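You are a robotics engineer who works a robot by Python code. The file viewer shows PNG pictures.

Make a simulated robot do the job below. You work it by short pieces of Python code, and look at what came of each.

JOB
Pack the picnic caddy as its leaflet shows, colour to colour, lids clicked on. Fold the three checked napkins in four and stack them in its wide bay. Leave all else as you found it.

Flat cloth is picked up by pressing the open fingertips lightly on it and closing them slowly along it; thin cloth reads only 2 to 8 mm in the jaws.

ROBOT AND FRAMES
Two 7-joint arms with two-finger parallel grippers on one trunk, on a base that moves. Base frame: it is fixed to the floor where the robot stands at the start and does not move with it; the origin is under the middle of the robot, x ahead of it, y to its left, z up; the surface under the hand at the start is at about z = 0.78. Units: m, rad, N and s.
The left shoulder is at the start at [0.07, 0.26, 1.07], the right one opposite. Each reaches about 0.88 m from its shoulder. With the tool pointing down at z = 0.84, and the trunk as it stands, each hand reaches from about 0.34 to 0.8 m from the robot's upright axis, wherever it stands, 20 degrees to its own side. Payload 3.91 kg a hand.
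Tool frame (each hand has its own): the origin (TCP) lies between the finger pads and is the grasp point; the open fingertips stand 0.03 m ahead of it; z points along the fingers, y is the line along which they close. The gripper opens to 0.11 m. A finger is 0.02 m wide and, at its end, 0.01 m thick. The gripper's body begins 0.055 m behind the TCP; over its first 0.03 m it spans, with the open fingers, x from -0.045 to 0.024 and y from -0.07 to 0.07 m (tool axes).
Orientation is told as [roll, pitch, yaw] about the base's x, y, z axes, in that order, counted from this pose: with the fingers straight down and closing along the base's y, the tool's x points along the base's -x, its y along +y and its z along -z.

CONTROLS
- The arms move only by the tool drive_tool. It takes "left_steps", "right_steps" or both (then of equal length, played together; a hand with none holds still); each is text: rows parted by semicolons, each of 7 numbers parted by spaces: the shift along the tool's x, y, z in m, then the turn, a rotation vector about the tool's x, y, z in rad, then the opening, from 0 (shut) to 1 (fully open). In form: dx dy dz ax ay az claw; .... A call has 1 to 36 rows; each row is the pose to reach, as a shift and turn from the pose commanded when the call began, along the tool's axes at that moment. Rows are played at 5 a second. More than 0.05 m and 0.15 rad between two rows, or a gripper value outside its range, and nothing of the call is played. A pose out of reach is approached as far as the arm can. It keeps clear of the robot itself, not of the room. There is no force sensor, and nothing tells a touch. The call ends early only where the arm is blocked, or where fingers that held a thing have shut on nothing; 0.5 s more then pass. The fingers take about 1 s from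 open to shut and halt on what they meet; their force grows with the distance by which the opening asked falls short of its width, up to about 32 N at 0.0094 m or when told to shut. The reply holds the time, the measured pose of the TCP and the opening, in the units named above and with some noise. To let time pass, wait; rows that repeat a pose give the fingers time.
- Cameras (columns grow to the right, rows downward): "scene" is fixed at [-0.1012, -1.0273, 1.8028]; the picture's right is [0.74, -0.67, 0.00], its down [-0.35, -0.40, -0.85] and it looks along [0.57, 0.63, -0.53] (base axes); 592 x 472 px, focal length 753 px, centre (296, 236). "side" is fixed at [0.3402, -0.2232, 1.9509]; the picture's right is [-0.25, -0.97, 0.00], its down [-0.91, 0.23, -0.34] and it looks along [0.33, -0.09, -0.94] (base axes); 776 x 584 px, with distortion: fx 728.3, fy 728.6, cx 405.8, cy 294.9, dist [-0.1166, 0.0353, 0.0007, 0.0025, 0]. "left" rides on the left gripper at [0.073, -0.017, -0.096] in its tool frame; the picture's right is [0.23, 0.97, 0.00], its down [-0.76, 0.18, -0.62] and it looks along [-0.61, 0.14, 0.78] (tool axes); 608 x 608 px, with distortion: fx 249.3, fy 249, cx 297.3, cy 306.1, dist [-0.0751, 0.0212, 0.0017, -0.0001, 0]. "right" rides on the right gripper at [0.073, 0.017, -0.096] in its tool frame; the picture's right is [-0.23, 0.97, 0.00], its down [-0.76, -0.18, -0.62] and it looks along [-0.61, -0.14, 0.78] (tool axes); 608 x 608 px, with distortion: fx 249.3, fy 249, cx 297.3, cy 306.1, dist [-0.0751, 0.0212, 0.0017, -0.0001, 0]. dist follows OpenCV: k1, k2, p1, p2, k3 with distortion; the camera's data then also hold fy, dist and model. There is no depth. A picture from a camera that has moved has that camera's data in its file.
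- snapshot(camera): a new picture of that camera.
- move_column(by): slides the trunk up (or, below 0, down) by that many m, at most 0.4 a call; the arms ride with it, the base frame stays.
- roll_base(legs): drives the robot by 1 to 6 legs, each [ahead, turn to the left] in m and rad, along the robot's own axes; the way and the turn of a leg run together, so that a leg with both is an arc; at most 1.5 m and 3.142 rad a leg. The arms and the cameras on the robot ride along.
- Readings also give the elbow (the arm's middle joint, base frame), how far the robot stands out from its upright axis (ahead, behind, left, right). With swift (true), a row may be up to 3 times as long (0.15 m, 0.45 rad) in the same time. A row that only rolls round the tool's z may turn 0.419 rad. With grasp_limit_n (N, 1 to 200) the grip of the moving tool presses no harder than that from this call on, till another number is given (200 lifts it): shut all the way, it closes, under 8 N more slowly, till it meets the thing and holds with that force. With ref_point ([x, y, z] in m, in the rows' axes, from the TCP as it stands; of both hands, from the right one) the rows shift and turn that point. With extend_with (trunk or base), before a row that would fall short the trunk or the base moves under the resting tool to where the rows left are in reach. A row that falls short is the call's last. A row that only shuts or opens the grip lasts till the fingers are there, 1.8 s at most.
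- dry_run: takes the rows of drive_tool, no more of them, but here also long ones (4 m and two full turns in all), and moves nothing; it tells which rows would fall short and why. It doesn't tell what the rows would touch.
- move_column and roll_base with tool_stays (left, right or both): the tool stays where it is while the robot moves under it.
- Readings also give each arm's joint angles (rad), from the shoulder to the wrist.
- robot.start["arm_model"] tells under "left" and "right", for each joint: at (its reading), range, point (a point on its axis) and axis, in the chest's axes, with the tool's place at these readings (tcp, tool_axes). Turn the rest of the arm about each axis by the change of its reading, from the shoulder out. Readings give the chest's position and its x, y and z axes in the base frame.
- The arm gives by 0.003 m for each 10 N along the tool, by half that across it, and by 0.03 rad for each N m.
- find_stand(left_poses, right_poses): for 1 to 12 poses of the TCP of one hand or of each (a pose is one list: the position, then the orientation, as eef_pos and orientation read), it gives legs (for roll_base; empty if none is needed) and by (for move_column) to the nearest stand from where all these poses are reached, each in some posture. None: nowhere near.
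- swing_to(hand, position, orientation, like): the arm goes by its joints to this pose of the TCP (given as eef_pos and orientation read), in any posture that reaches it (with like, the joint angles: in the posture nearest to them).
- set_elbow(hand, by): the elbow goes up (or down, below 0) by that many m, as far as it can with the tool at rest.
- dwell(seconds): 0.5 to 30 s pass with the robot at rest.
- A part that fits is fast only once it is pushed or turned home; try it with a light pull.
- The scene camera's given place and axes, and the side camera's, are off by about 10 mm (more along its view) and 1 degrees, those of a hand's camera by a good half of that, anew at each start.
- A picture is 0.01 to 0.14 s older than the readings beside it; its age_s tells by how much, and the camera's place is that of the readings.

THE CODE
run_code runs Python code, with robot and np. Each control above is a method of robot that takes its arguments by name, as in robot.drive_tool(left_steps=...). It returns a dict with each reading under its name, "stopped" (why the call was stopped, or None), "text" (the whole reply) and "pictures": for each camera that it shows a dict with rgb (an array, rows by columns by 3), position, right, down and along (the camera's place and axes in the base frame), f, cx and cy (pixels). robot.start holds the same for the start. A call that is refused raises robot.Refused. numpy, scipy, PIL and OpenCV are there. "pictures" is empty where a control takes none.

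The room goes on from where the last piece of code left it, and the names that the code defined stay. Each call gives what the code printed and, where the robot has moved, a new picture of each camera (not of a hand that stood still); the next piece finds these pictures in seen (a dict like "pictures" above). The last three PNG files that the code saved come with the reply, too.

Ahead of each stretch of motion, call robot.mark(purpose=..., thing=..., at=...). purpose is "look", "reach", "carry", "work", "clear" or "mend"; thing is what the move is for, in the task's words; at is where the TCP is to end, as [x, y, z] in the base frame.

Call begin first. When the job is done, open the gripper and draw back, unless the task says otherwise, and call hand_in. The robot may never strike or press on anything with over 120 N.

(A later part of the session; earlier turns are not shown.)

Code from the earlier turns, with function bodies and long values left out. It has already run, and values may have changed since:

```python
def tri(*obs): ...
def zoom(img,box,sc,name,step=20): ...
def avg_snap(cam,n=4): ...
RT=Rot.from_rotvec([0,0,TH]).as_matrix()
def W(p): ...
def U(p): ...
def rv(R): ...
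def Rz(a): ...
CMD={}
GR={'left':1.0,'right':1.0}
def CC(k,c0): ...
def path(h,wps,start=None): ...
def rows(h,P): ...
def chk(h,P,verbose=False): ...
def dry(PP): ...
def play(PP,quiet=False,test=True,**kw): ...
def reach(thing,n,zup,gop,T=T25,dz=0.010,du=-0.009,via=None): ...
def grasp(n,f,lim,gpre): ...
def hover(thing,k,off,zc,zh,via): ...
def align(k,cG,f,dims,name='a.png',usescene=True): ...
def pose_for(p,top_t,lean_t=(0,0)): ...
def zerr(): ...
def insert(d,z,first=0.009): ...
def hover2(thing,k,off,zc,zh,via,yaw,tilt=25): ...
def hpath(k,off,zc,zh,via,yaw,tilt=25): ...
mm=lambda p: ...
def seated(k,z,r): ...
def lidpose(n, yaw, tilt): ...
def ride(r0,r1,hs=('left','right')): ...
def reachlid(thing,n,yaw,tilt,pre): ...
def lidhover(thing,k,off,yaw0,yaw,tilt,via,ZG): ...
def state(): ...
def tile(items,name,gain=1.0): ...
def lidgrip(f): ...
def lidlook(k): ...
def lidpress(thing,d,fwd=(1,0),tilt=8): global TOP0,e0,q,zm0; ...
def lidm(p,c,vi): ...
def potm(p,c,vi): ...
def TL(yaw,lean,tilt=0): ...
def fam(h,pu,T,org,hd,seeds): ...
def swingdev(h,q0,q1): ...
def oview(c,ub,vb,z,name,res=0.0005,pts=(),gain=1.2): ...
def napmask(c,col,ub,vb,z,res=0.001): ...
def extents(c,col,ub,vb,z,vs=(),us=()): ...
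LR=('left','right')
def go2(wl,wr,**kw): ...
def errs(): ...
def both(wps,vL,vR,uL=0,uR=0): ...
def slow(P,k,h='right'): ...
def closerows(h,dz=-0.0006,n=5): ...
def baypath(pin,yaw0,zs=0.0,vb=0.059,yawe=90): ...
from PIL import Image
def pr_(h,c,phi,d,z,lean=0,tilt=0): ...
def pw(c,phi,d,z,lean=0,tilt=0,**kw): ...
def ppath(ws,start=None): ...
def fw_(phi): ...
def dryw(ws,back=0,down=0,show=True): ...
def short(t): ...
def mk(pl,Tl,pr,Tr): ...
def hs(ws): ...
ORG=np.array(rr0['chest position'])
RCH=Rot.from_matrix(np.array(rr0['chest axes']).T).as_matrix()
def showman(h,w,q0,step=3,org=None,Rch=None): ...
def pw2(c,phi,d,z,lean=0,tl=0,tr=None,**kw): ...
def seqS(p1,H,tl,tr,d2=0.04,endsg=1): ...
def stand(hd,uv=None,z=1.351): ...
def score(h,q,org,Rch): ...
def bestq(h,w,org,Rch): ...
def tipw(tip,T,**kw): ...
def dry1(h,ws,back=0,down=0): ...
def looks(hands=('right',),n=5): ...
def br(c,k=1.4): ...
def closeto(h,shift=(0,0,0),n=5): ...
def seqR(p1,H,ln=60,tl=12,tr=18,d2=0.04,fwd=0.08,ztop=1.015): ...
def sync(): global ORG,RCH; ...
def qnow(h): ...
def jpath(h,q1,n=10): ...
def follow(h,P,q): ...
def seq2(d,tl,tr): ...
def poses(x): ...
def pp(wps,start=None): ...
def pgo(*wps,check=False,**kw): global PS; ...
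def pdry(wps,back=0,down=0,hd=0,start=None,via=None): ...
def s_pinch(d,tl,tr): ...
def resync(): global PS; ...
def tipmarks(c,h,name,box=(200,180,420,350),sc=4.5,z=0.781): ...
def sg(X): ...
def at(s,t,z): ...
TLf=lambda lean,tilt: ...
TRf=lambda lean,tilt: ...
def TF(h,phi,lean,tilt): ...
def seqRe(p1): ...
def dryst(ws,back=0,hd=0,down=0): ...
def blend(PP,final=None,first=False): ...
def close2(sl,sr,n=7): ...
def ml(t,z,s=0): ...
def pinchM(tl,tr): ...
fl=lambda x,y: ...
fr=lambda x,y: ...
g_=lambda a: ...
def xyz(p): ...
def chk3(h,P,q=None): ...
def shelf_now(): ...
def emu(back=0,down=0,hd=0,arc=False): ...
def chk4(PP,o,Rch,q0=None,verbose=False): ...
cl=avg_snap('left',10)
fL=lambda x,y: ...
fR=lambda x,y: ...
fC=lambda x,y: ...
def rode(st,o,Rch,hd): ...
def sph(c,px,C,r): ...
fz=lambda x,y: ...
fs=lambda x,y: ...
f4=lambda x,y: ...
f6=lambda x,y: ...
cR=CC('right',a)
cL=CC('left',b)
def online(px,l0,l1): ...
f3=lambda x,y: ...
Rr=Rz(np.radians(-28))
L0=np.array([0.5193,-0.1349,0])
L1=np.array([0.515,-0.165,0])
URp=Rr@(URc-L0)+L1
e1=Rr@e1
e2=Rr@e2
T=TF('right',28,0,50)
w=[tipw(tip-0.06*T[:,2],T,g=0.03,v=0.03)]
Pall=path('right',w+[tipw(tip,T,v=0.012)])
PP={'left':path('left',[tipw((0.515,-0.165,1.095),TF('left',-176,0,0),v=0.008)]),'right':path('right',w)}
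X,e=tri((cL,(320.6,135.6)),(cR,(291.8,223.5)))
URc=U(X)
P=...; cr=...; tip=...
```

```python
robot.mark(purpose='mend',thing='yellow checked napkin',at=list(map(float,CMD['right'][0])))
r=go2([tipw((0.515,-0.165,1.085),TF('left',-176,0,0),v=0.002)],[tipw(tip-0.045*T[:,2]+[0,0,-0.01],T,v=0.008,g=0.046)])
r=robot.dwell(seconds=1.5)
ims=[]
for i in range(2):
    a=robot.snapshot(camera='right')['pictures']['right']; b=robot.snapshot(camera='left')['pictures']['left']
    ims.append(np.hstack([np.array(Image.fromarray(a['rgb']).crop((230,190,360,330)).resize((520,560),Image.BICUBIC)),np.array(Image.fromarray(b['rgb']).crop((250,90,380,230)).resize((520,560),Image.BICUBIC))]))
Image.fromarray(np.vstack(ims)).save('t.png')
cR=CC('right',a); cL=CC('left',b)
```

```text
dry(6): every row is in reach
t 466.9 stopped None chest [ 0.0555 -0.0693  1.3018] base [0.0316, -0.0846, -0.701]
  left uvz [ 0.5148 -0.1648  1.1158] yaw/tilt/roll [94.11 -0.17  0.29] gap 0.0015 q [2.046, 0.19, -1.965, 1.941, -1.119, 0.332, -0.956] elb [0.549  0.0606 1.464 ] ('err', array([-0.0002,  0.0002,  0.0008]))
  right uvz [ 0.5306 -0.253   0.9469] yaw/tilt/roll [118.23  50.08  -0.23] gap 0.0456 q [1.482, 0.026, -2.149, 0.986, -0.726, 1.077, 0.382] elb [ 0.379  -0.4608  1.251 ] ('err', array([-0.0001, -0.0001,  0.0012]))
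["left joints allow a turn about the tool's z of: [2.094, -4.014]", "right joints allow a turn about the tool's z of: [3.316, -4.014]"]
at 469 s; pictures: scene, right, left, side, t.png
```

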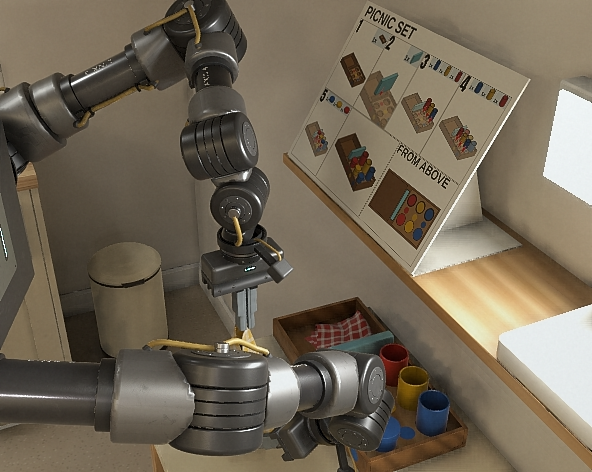

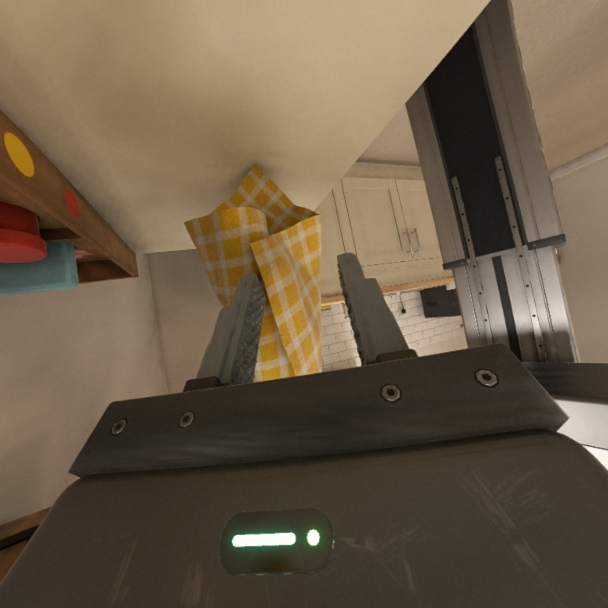

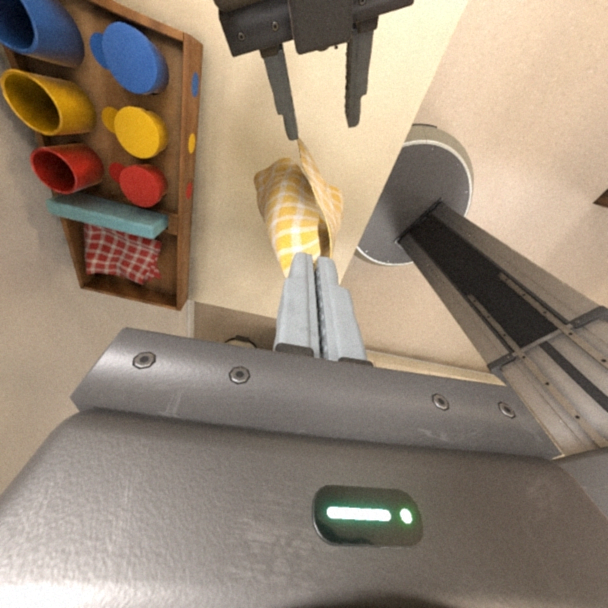

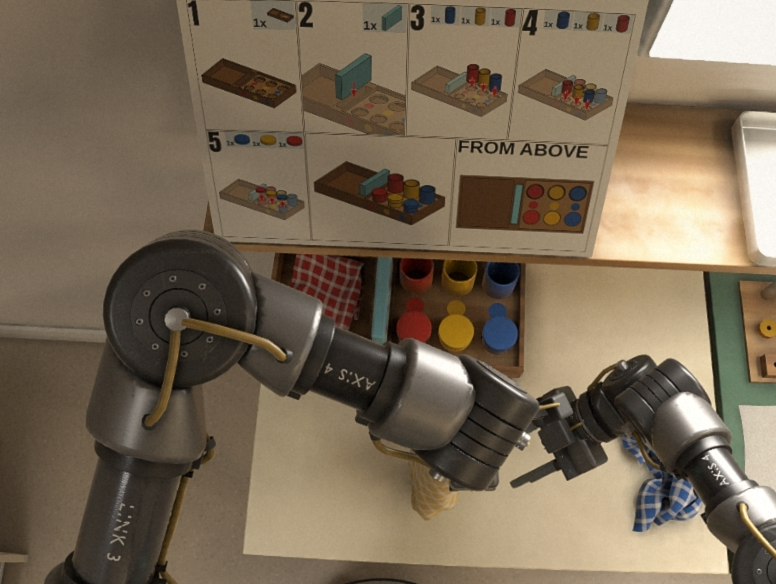

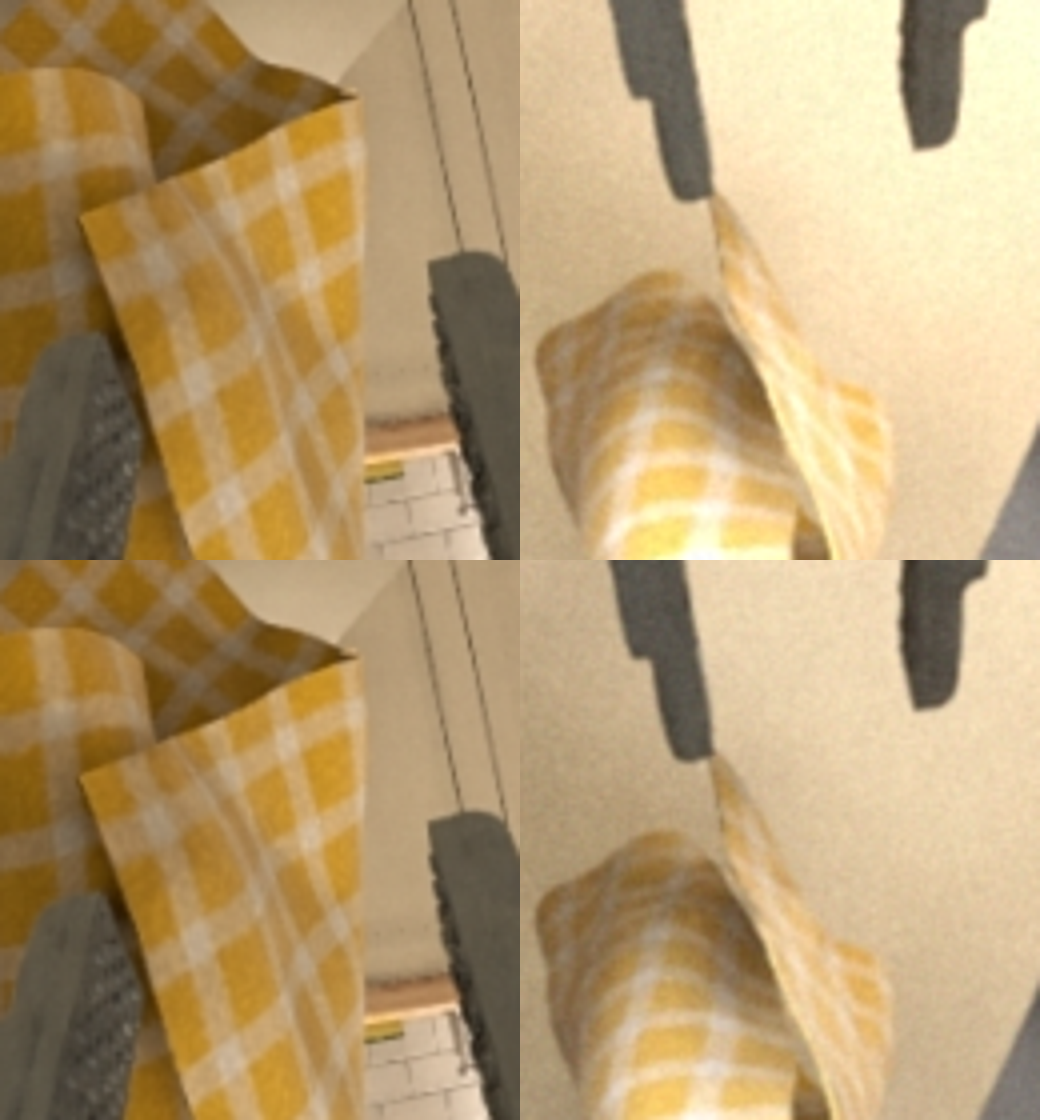

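```python
r=go2([tipw((0.515,-0.165,1.05),TF('left',-176,0,0),v=0.008)],[tipw(tip-0.05*T[:,2]+[0.008,0.004,-0.045],T,v=0.008,g=0.05)])
def watch(n=4,box=(250,90,380,230)):
    ims=[]
    for i in range(n):
        robot.dwell(seconds=0.5)
        a=robot.snapshot(camera='right')['pictures']['right']; b=robot.snapshot(camera='left')['pictures']['left']
        ims.append(np.vstack([np.array(Image.fromarray(a['rgb']).crop((220,190,350,330)).resize((390,420),Image.BICUBIC)),np.array(Image.fromarray(b['rgb']).crop(box).resize((390,420),Image.BICUBIC))]))
    Image.fromarray(np.hstack(ims)).save('t.png'); return CC('right',a),CC('left',b)
cR,cL=watch(3)
```

```text
dry(5): every row is in reach
t 470.4 stopped None chest [ 0.0557 -0.0692  1.3018] base [0.0316, -0.0846, -0.701]
  left uvz [ 0.5142 -0.1645  1.0802] yaw/tilt/roll [94.11 -0.17  0.29] gap 0.0015 q [1.974, 0.18, -1.995, 1.941, -1.101, 0.251, -0.955] elb [0.5578 0.053  1.438 ] ('err', array([-0.0008,  0.0005,  0.0002]))
  right uvz [ 0.5408 -0.2525  0.9153] yaw/tilt/roll [118.23  50.19  -0.17] gap 0.0486 q [1.415, -0.051, -2.236, 0.813, -0.675, 1.162, 0.356] elb [ 0.3825 -0.4333  1.225 ] ('err', array([ 0.0002, -0.0002,  0.0014]))
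["left joints allow a turn about the tool's z of: [2.094, -4.014]", "right joints allow a turn about the tool's z of: [3.142, -3.84]"]
at 474 s; pictures: scene, right, left, side, t.png
```

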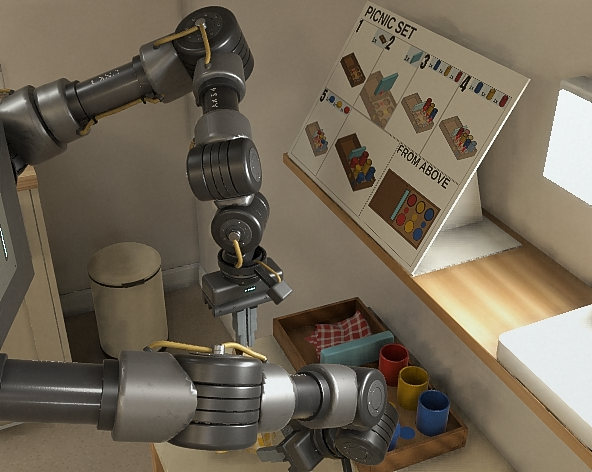

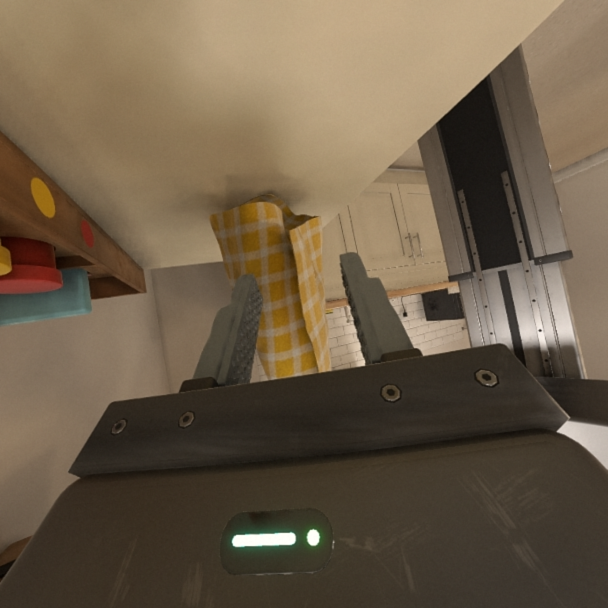

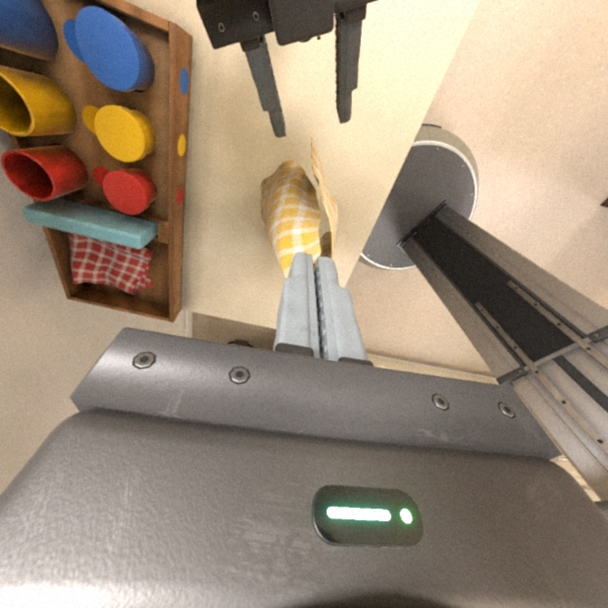

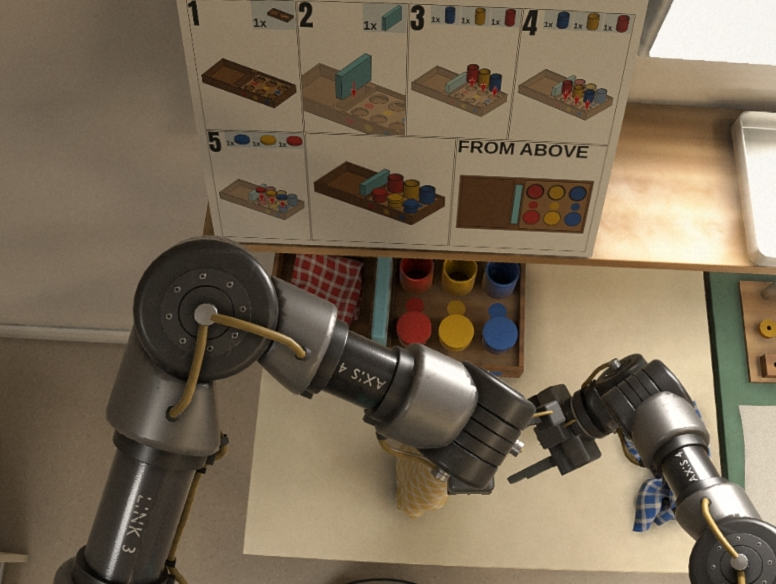

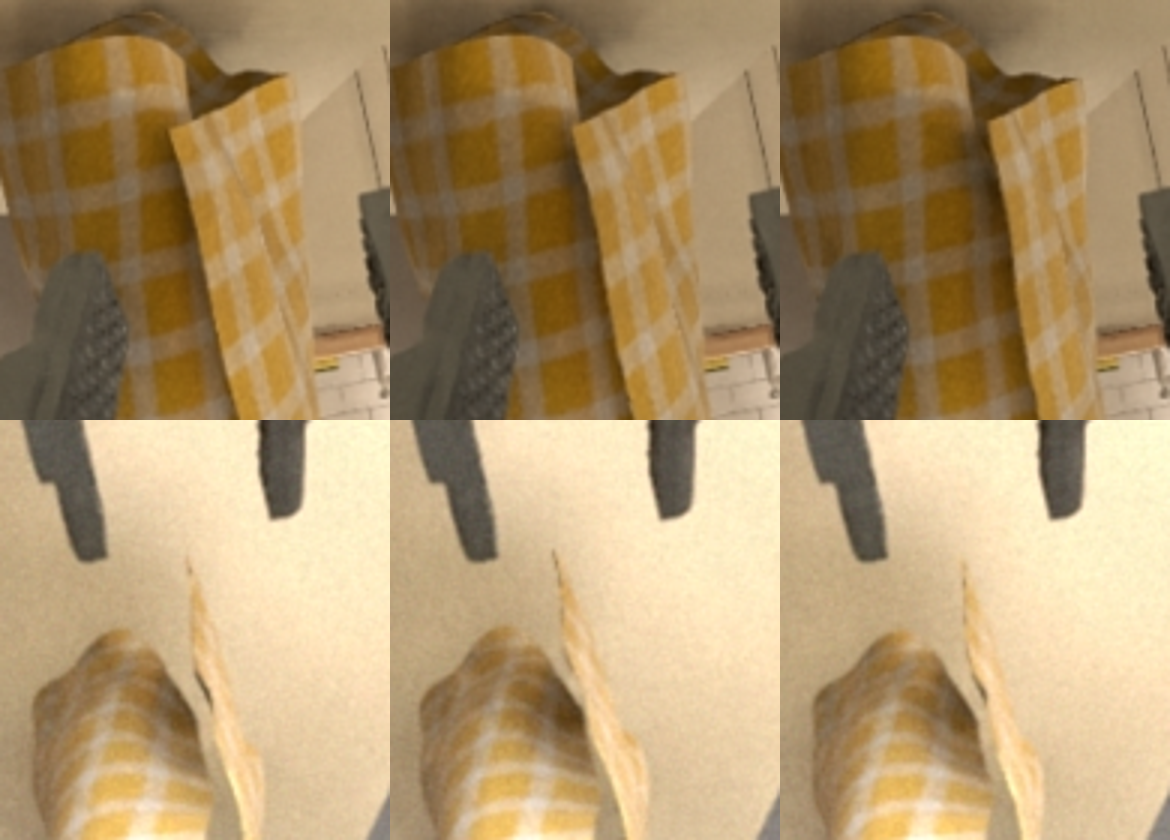

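```python
X,e=tri((cL,(250+(963-780)/3,90+(550-420)/3)),(cR,(220+(988-780)/3,190+122/3))); URc=U(X); print(URc,e)
URc=URc+0.002*np.r_[fw_(28),0]
tip=URc+0.023*e1+0.011*e2; print(tip)
robot.mark(purpose='reach',thing='yellow checked napkin',at=list(map(float,W(tip-0.03*T[:,2]))))
P=path('right',[tipw(tip,T,v=0.012,g=0.04)])
r=play({'right':P})
looks(['left','right'],1)
zoom(cl['rgb'],(240,40,440,260),5,'l.png',20)
zoom(cr['rgb'],(200,200,400,380),5,'r.png',20)
```

```text
[ 0.526  -0.2206  0.8621] [0.0012, 0.0012]
[ 0.5157 -0.1995  0.8627]
dry(5): every row is in reach
t 475.0 stopped None chest [ 0.0555 -0.0692  1.3018] base [0.0316, -0.0846, -0.701]
  right uvz [ 0.5266 -0.2196  0.8825] yaw/tilt/roll [118.11  50.19   0.  ] gap 0.0417 q [1.346, -0.086, -2.21, 0.812, -0.665, 1.08, 0.368] elb [ 0.3806 -0.4182  1.2   ] ('err', array([0.    , 0.0003, 0.0006]))
["right joints allow a turn about the tool's z of: [3.142, -3.84]"]
at 475 s; pictures: scene, right, side, l.png, r.png
```

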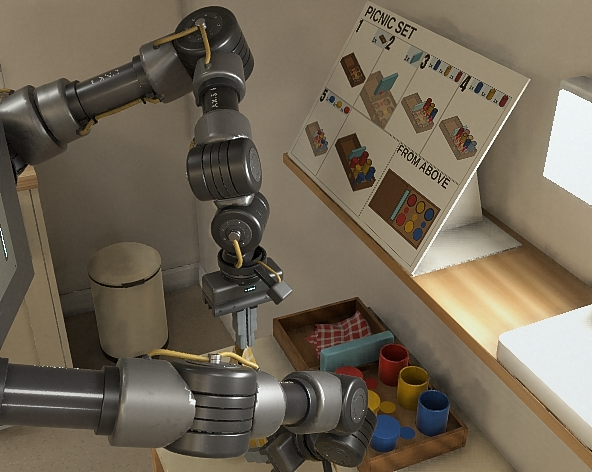

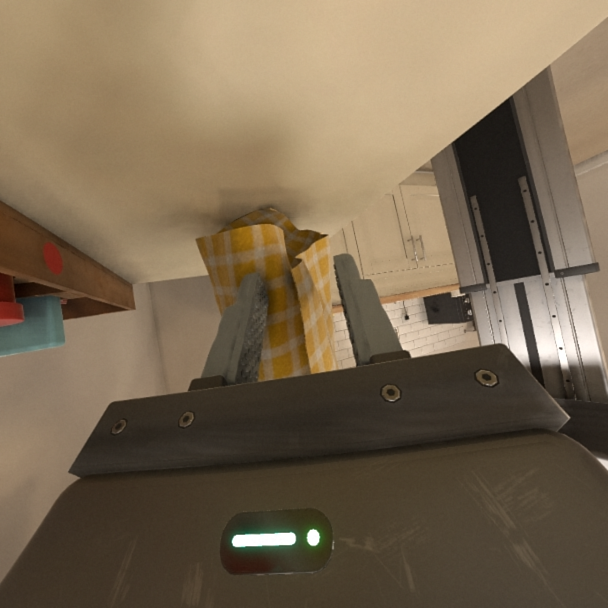

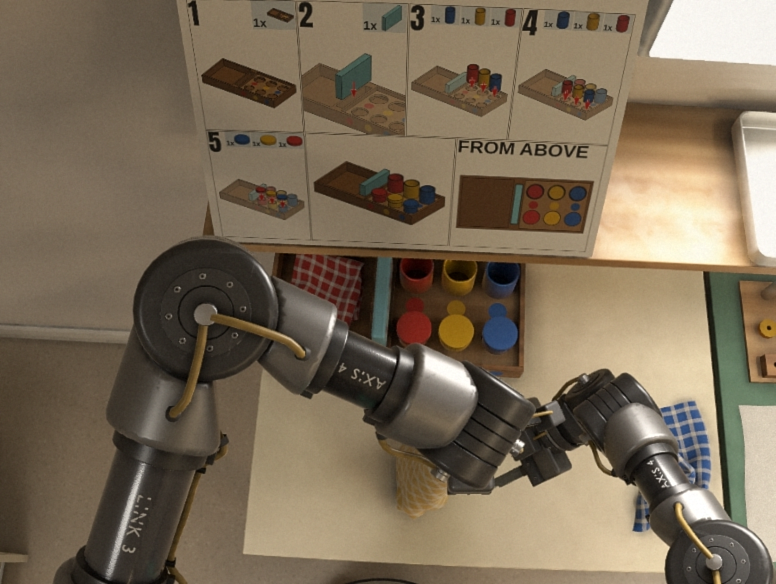

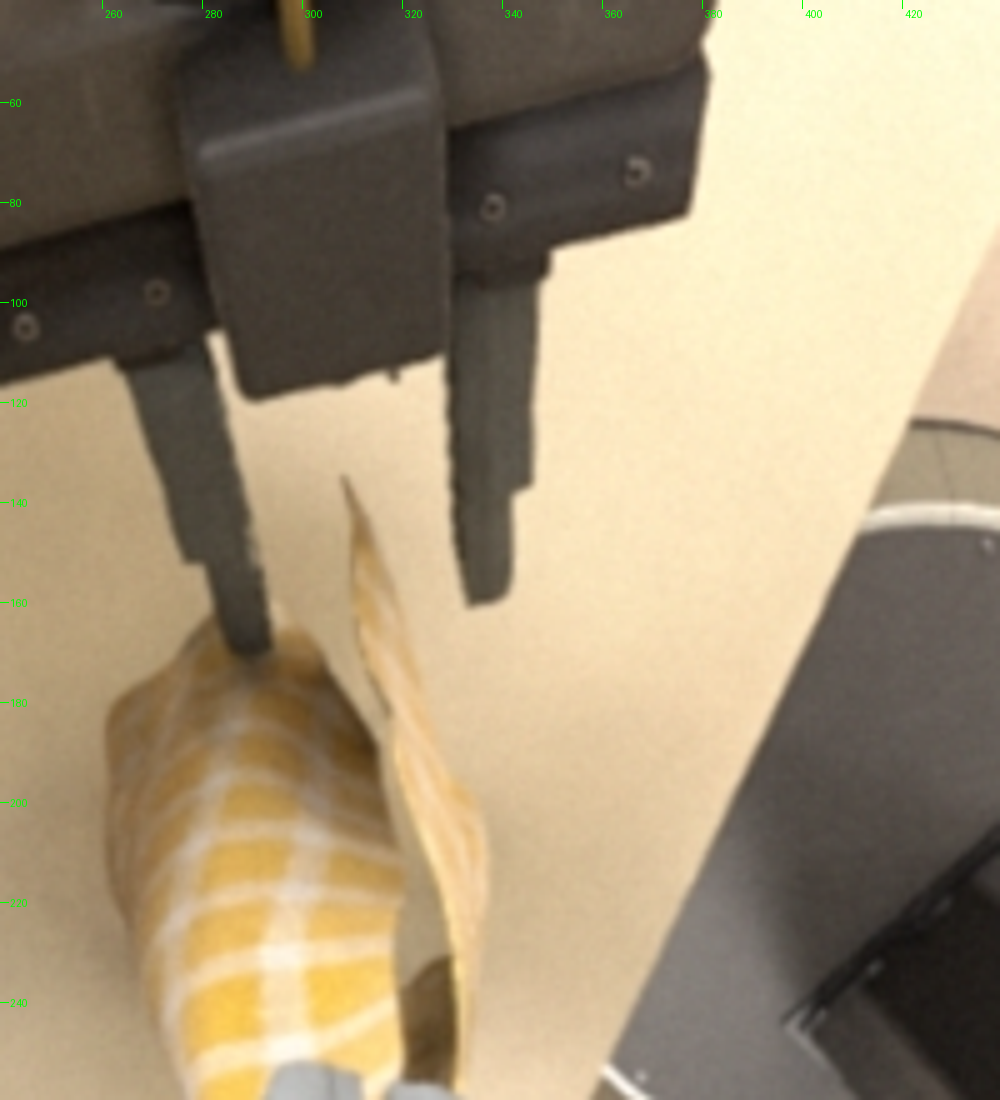

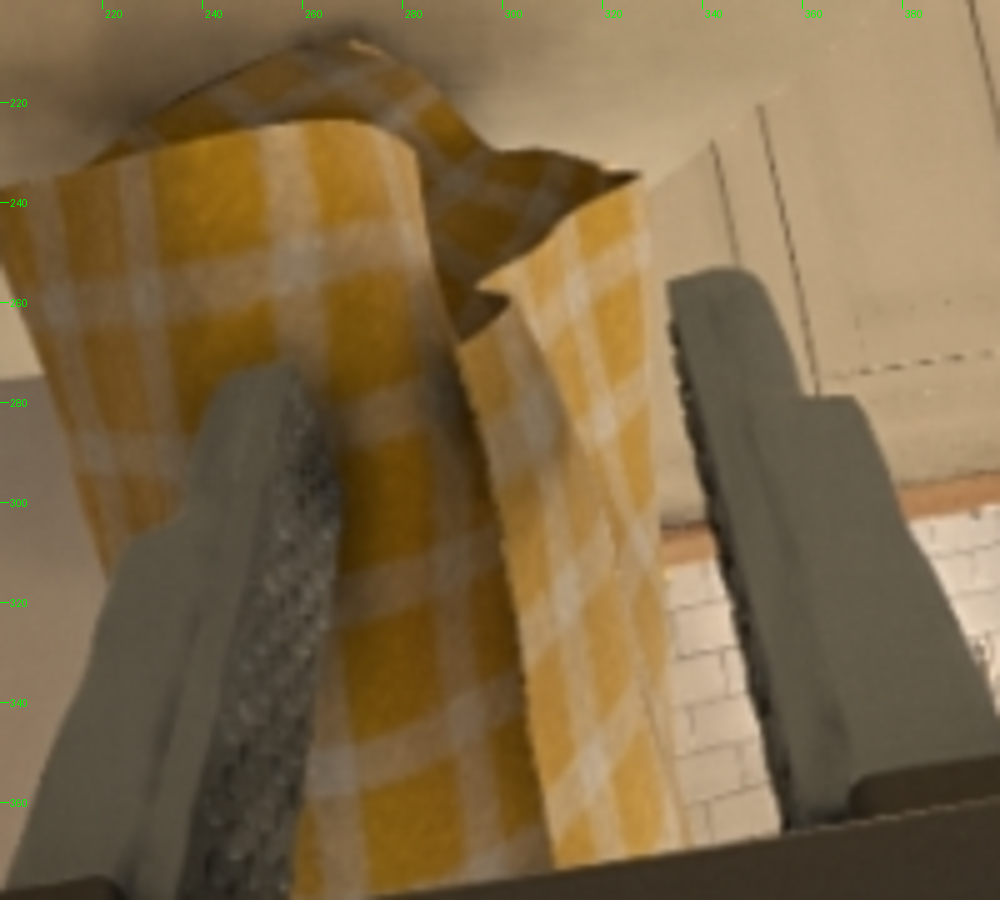

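```python
r=play({'right':closeto('right',(0.001,-0.002,0),3)},test=False)
looks(['left','right'],1)
zoom(cl['rgb'],(240,40,440,260),5,'l.png',20)
zoom(cr['rgb'],(200,200,400,380),5,'r.png',20)
```

```text
t 476.9 stopped None chest [ 0.0554 -0.0693  1.3018] base [0.0316, -0.0846, -0.701]
  right uvz [ 0.5274 -0.2221  0.883 ] yaw/tilt/roll [118.    50.19  -0.  ] gap 0.0019 q [1.347, -0.086, -2.213, 0.806, -0.663, 1.089, 0.367] elb [ 0.3806 -0.4182  1.201 ] ('err', array([-0.0001, -0.0003,  0.0011]))
["right joints allow a turn about the tool's z of: [3.142, -3.84]"]
at 477 s; pictures: scene, right, side, l.png, r.png
```

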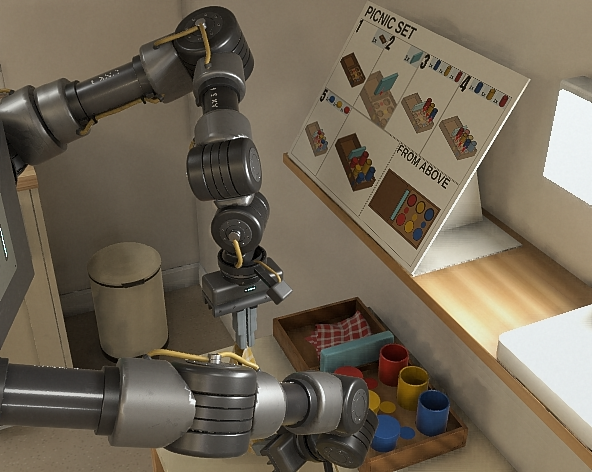

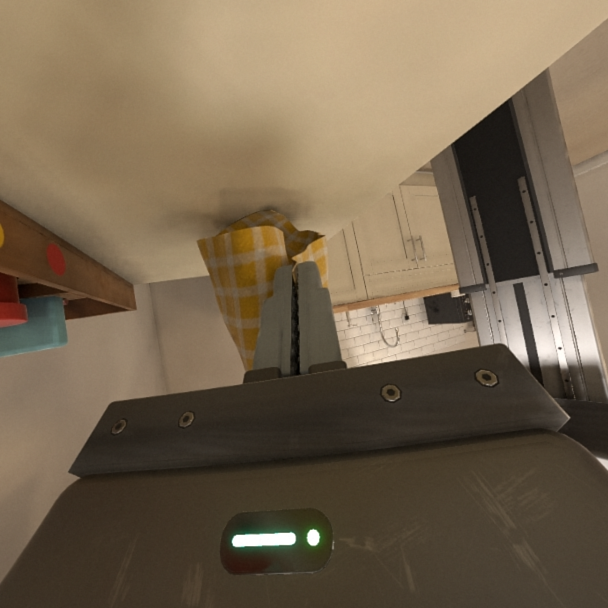

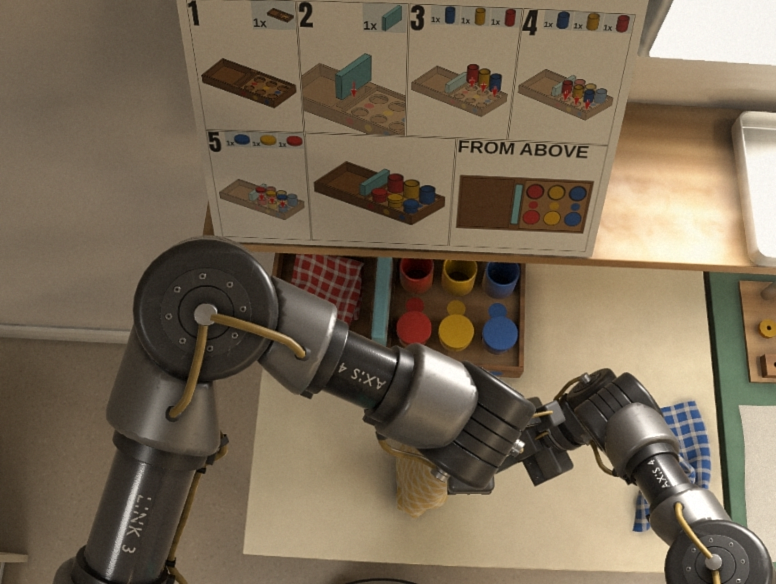

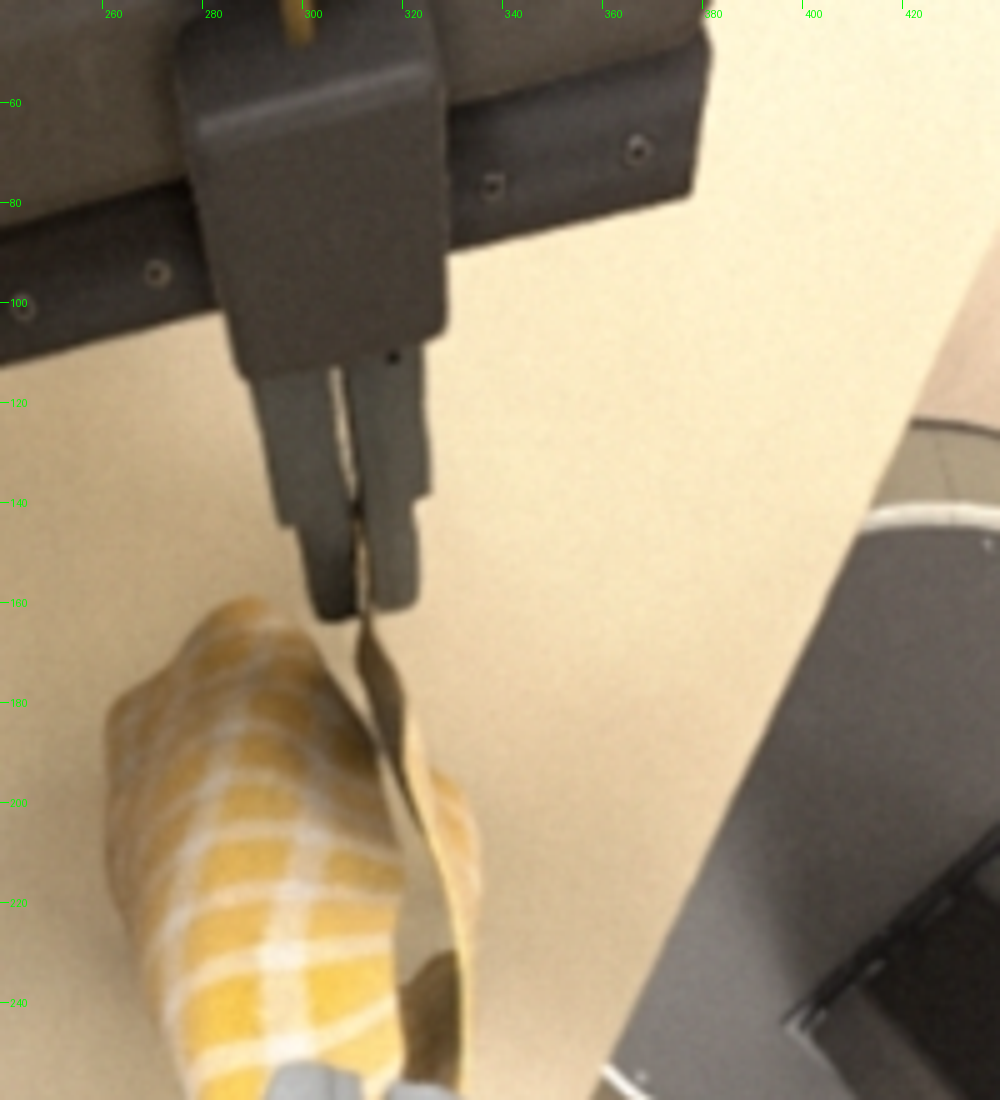

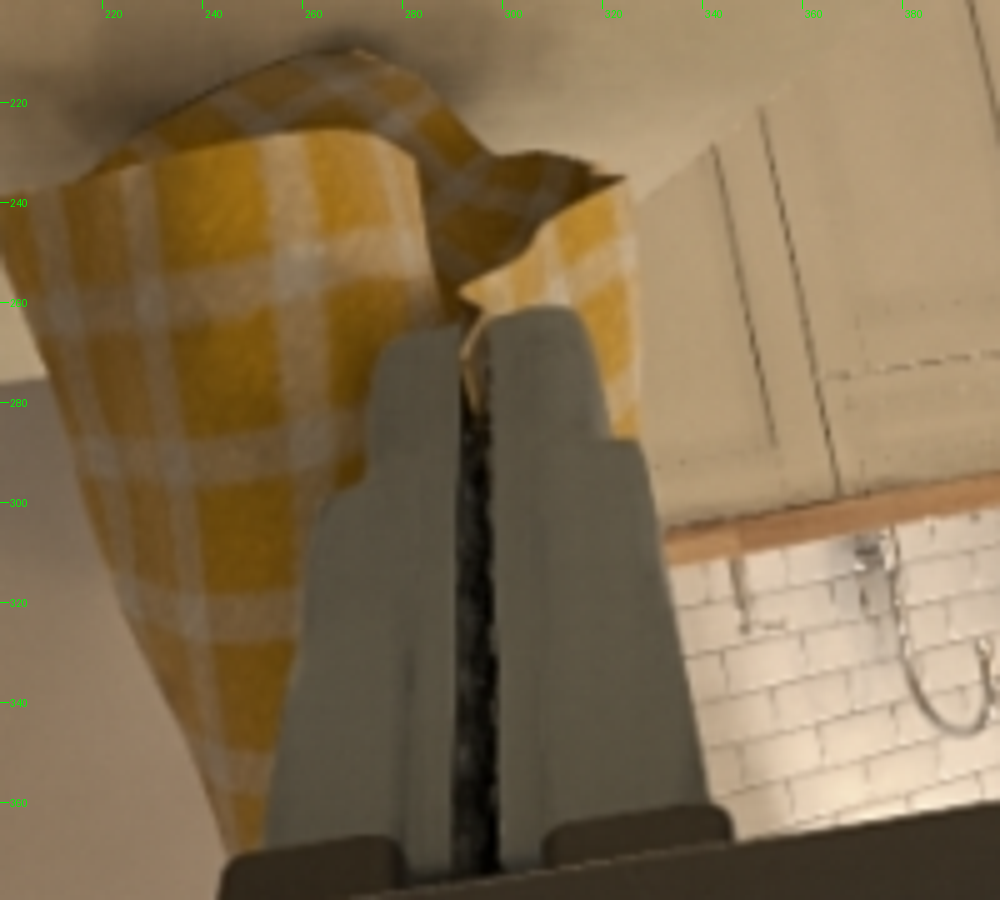

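```python
HP=dict(u=0.632,v=-0.232,phi=10,d=0.106,z=1.03,lean=45,tl=0,tr=0,g=0)
FP=pw2((HP['u'],HP['v']),HP['phi'],HP['d'],HP['z'],HP['lean'],0,0)
def seq(h,keys,ns):
    """keys: list of (tip,phi,lean,tilt); smooth path through them"""
    from scipy.interpolate import PchipInterpolator
    K=np.array([np.r_[k[0],k[1:]] for k in keys],float); t=np.r_[0,np.cumsum(ns)]; F=PchipInterpolator(t,K); n=t[-1]; out=[]
    for i in range(1,n+1):
        a=i/n; s=n*(a-0.5*np.sin(2*np.pi*a)/(2*np.pi)); x=F(s); T=TF(h,*x[3:6]); out.append((W(x[:3]-0.03*T[:,2]),RT@T,GR[h]))
    return out
tipof=lambda h:U(CMD[h][0]+0.03*CMD[h][1][:,2])
tf=lambda h:FP[h]['p']+0.03*FP[h]['T'][:,2]
KL=[(tipof('left'),-176,0,0),((0.53,-0.145,1.055),-118,0,0),((0.56,-0.135,1.055),-55,12,0),(tf('left'),10,45,0)]
KR=[(tipof('right'),28,0,50),((0.545,-0.255,0.905),24,3,36),((0.59,-0.305,0.975),18,16,17),(tf('right'),10,45,0)]
PP={'left':seq('left',KL,[9,9,12]),'right':seq('right',KR,[9,9,12])}
print([round(float(np.linalg.norm(a[0]+0.03*a[1][:,2]-b[0]-0.03*b[1][:,2])),3) for a,b in zip(PP['left'],PP['right'])])
print(max(np.linalg.norm(rv(b[1]@a[1].T)) for a,b in zip(PP['left'][:-1],PP['left'][1:])))
for h in LR: chk(h,PP[h])
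try: dry(PP)
except Exception as e: print(e)
f10=fw_(10); c0=np.array([HP['u'],HP['v']])
SL=[dict(c=c0-0.03*f10,z=1.006,lean=42,d=0.108,r=0.5,s=0.015),dict(c=c0-0.10*f10,z=0.973,lean=30,r=0.5,s=0.02),dict(c=c0-0.18*f10,z=0.897,lean=10,s=0.02)]
P2_,st=pp(SL,HP); chk4({h:PP[h]+P2_[h] for h in LR},ORG,RCH)
```

```text
[0.191, 0.19, 0.19, 0.19, 0.189, 0.189, 0.188, 0.188, 0.187, 0.187, 0.187, 0.186, 0.185, 0.185, 0.186, 0.188, 0.19, 0.193, 0.195, 0.198, 0.2, 0.202, 0.204, 0.206, 0.207, 0.209, 0.21, 0.211, 0.211, 0.212]
0.1932560739789882
rows 30 bad [] margin 0.17 shelf 0.071 elbow z 1.44
rows 30 bad [] margin 0.32 shelf 0.086 elbow z 1.20
dry(30): left hand would fall short: row 28, 29, 30 (row 28: joint 3, 7 at its end (1 is at the shoulder); short by 0.002 m and 0.733 rad; another posture of the arm reaches the last pose; with extend_with the robot looks for a place from which the rows are in reach)
left bad [] margin 0.11 shelf 0.071 at 16/43
right bad [] margin 0.32 shelf 0.086 at 10/43
at 477 s; pictures: scene, side
```

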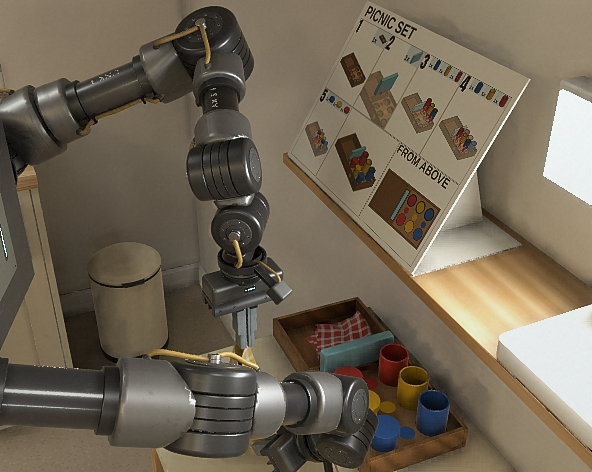

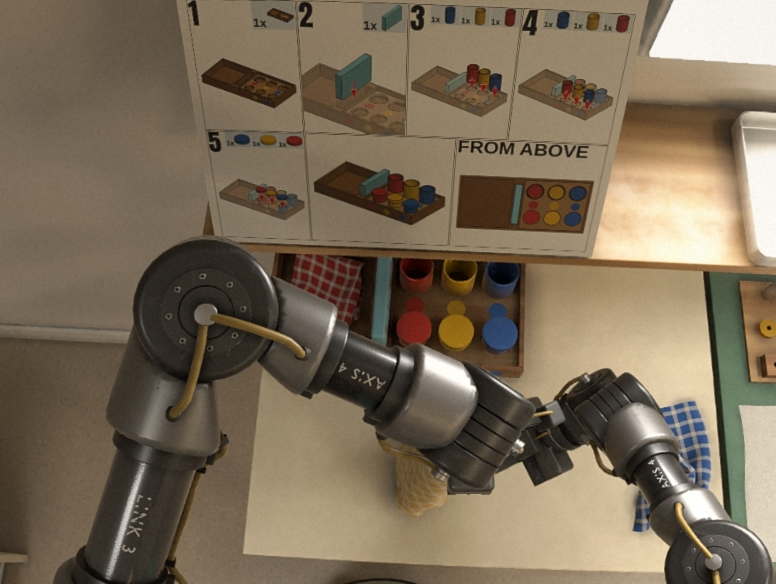

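```python
def mk(HP):
    global FP
    FP=pw2((HP['u'],HP['v']),HP['phi'],HP['d'],HP['z'],HP['lean'],0,0)
    KL=[(tipof('left'),-176,0,0),((0.53,-0.145,1.055),-118,0,0),((0.56,-0.135,1.055),-55,8,0),(tf('left'),HP['phi'],HP['lean'],0)]
    KR=[(tipof('right'),28,0,50),((0.545,-0.255,0.905),24,3,36),((0.59,-0.305,0.975),18,12,17),(tf('right'),HP['phi'],HP['lean'],0)]
    return {'left':seq('left',KL,[11,12,13]),'right':seq('right',KR,[11,12,13])}
for ph,L in [(6,32),(8,24)]:
    HP=dict(u=0.632,v=-0.222,phi=ph,d=0.106,z=1.03,lean=L,tl=0,tr=0,g=0); PP=mk(HP); c0=np.array([HP['u'],HP['v']])
    SL=[dict(c=c0-0.03*f10,z=1.006,lean=L,d=0.108,r=0.5,s=0.015),dict(c=c0-0.10*f10,z=0.973,lean=L-8,phi=10,r=0.5,s=0.02),dict(c=c0-0.17*f10,z=0.897,lean=8,s=0.02),dict(c=c0-0.10*f10,z=0.843,lean=0),dict(c=c0-0.07*f10,z=0.794,lean=-6)]
    P2_,st=pp(SL,HP); A={h:PP[h]+P2_[h] for h in LR}; chk4(A,ORG,RCH)
    idx=np.linspace(0,len(A['left'])-1,36).round().astype(int)
    print(ph,L,max(np.linalg.norm(rv(b[1]@a[1].T)) for a,b in zip(PP['left'][:-1],PP['left'][1:])),short(robot.dry_run(**{h+'_steps':rows(h,[A[h][i] for i in idx]) for h in LR})['text']))
```

```text
left bad [] margin 0.26 shelf 0.058 at 55/60
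right bad [] margin 0.13 shelf 0.082 at 17/60
6 32 0.1403016955101566 l[22,23,24,25,26,27,28,29,30,31,32,33,34,35,36] joint 3, 7 at its end 0.002/0.925
left bad [] margin 0.30 shelf 0.058 at 55/60
right bad [] margin 0.13 shelf 0.082 at 35/60
8 24 0.13991484052094502 l[21,22,23,24,25,26,27,28,29,30,31,32,33,34,35,36] joint 3, 7 at its end 0.002/1.012
at 477 s; pictures: scene, side
```

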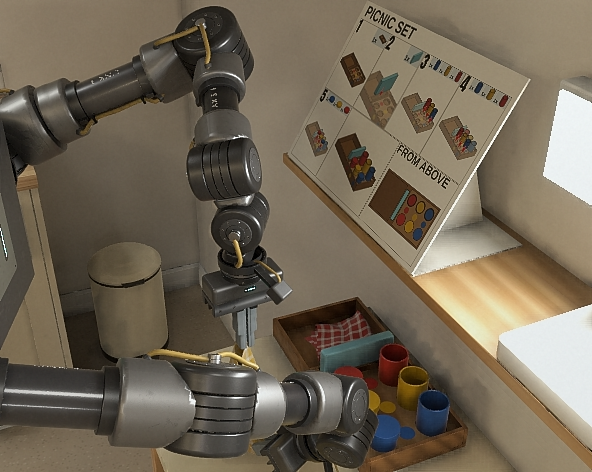

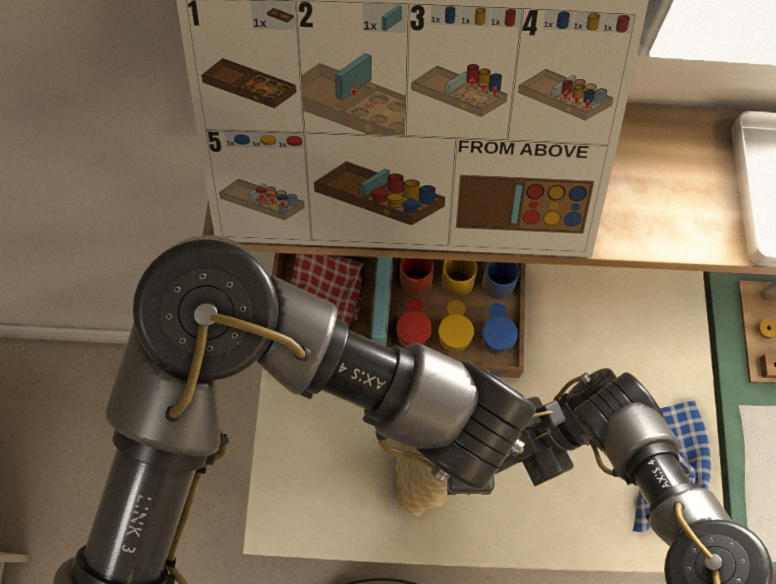

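```python
_rows0=rows
def rows(h,P,*a,**k):
    t=_rows0(h,P,*a,**k); A=np.array([[float(x) for x in r.split()] for r in t.split(';') if r.strip()]); prev=np.zeros(3)
    for r in A:
        v=r[3:6]; n=np.linalg.norm(v)
        if n>1.5:
            v2=v*(1-2*np.pi/n)
            if np.linalg.norm(v2-prev)<np.linalg.norm(v-prev): r[3:6]=v2
        prev=r[3:6].copy()
    return '; '.join(' '.join('%.5f'%x for x in r) for r in A)
for ph,L in [(8,40),(8,30)]:
    HP=dict(u=0.632,v=-0.222,phi=ph,d=0.106,z=1.03,lean=L,tl=0,tr=0,g=0); PP=mk(HP); c0=np.array([HP['u'],HP['v']])
    SL=[dict(c=c0-0.03*f10,z=1.006,lean=L,d=0.108,r=0.5,s=0.015),dict(c=c0-0.10*f10,z=0.973,lean=L-10,phi=10,r=0.5,s=0.02),dict(c=c0-0.17*f10,z=0.897,lean=10,s=0.02),dict(c=c0-0.10*f10,z=0.843,lean=0),dict(c=c0-0.07*f10,z=0.794,lean=-6)]
    P2_,st=pp(SL,HP); A={h:PP[h]+P2_[h] for h in LR}; chk4(A,ORG,RCH)
    idx=np.linspace(0,len(A['left'])-1,36).round().astype(int)
    print(ph,L,short(robot.dry_run(**{h+'_steps':rows(h,[A[h][i] for i in idx]) for h in LR})['text']))
```

```text
left bad [] margin 0.18 shelf 0.058 at 55/60
right bad [] margin 0.13 shelf 0.081 at 17/60
8 40 OK
left bad [] margin 0.27 shelf 0.058 at 55/60
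right bad [] margin 0.13 shelf 0.082 at 17/60
8 30 OK
at 477 s; pictures: scene, side
```

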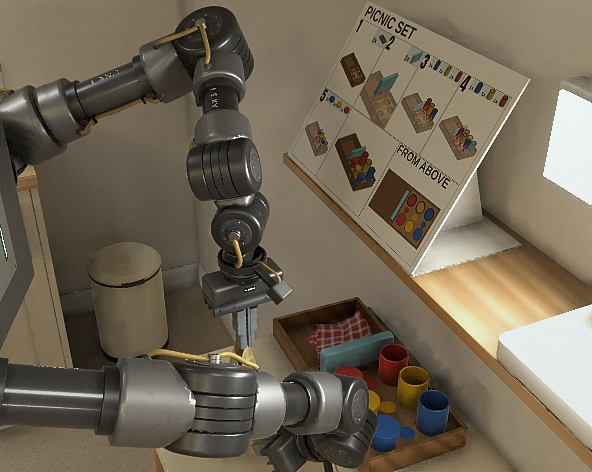

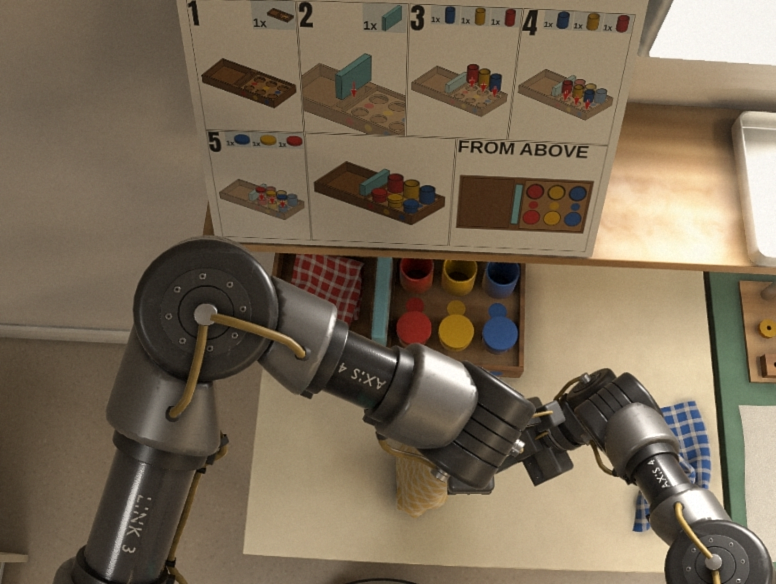

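```python
HP=dict(u=0.628,v=-0.222,phi=8,d=0.106,z=1.03,lean=38,tl=0,tr=0,g=0); PP=mk(HP)
robot.mark(purpose='work',thing='yellow checked napkin',at=list(map(float,PP['right'][-1][0])))
r=play(PP); PS=dict(HP); sync()
looks(['left','right'],1)
Image.fromarray(cl['rgb']).crop((60,20,520,400)).resize((920,760),Image.BICUBIC).save('l.png')
Image.fromarray(cr['rgb']).crop((100,20,560,400)).resize((920,760),Image.BICUBIC).save('r.png')
```

```text
dry(36): every row is in reach
t 484.9 stopped None chest [ 0.0554 -0.0693  1.3018] base [0.0316, -0.0846, -0.701]
  left uvz [ 0.5937 -0.1202  1.0543] yaw/tilt/roll [-82.08   0.23  38.1 ] gap 0.0015 q [1.995, -0.045, -2.288, 2.077, -1.292, -0.325, 2.583] elb [ 0.5287 -0.021   1.439 ] ('err', array([-0.0013, -0.0006,  0.0007]))
  right uvz [ 0.6236 -0.3302  1.0547] yaw/tilt/roll [ 98.     0.11 -38.22] gap 0.0019 q [1.785, 0.239, -2.04, 1.709, -0.721, -0.384, 0.885] elb [ 0.3427 -0.532   1.368 ] ('err', array([-0.0009, -0.0006,  0.0011]))
["left joints allow a turn about the tool's z of: [5.585, -0.349]", "right joints allow a turn about the tool's z of: [2.443, -4.014]"]
at 486 s; pictures: scene, right, left, side, l.png, r.png
```

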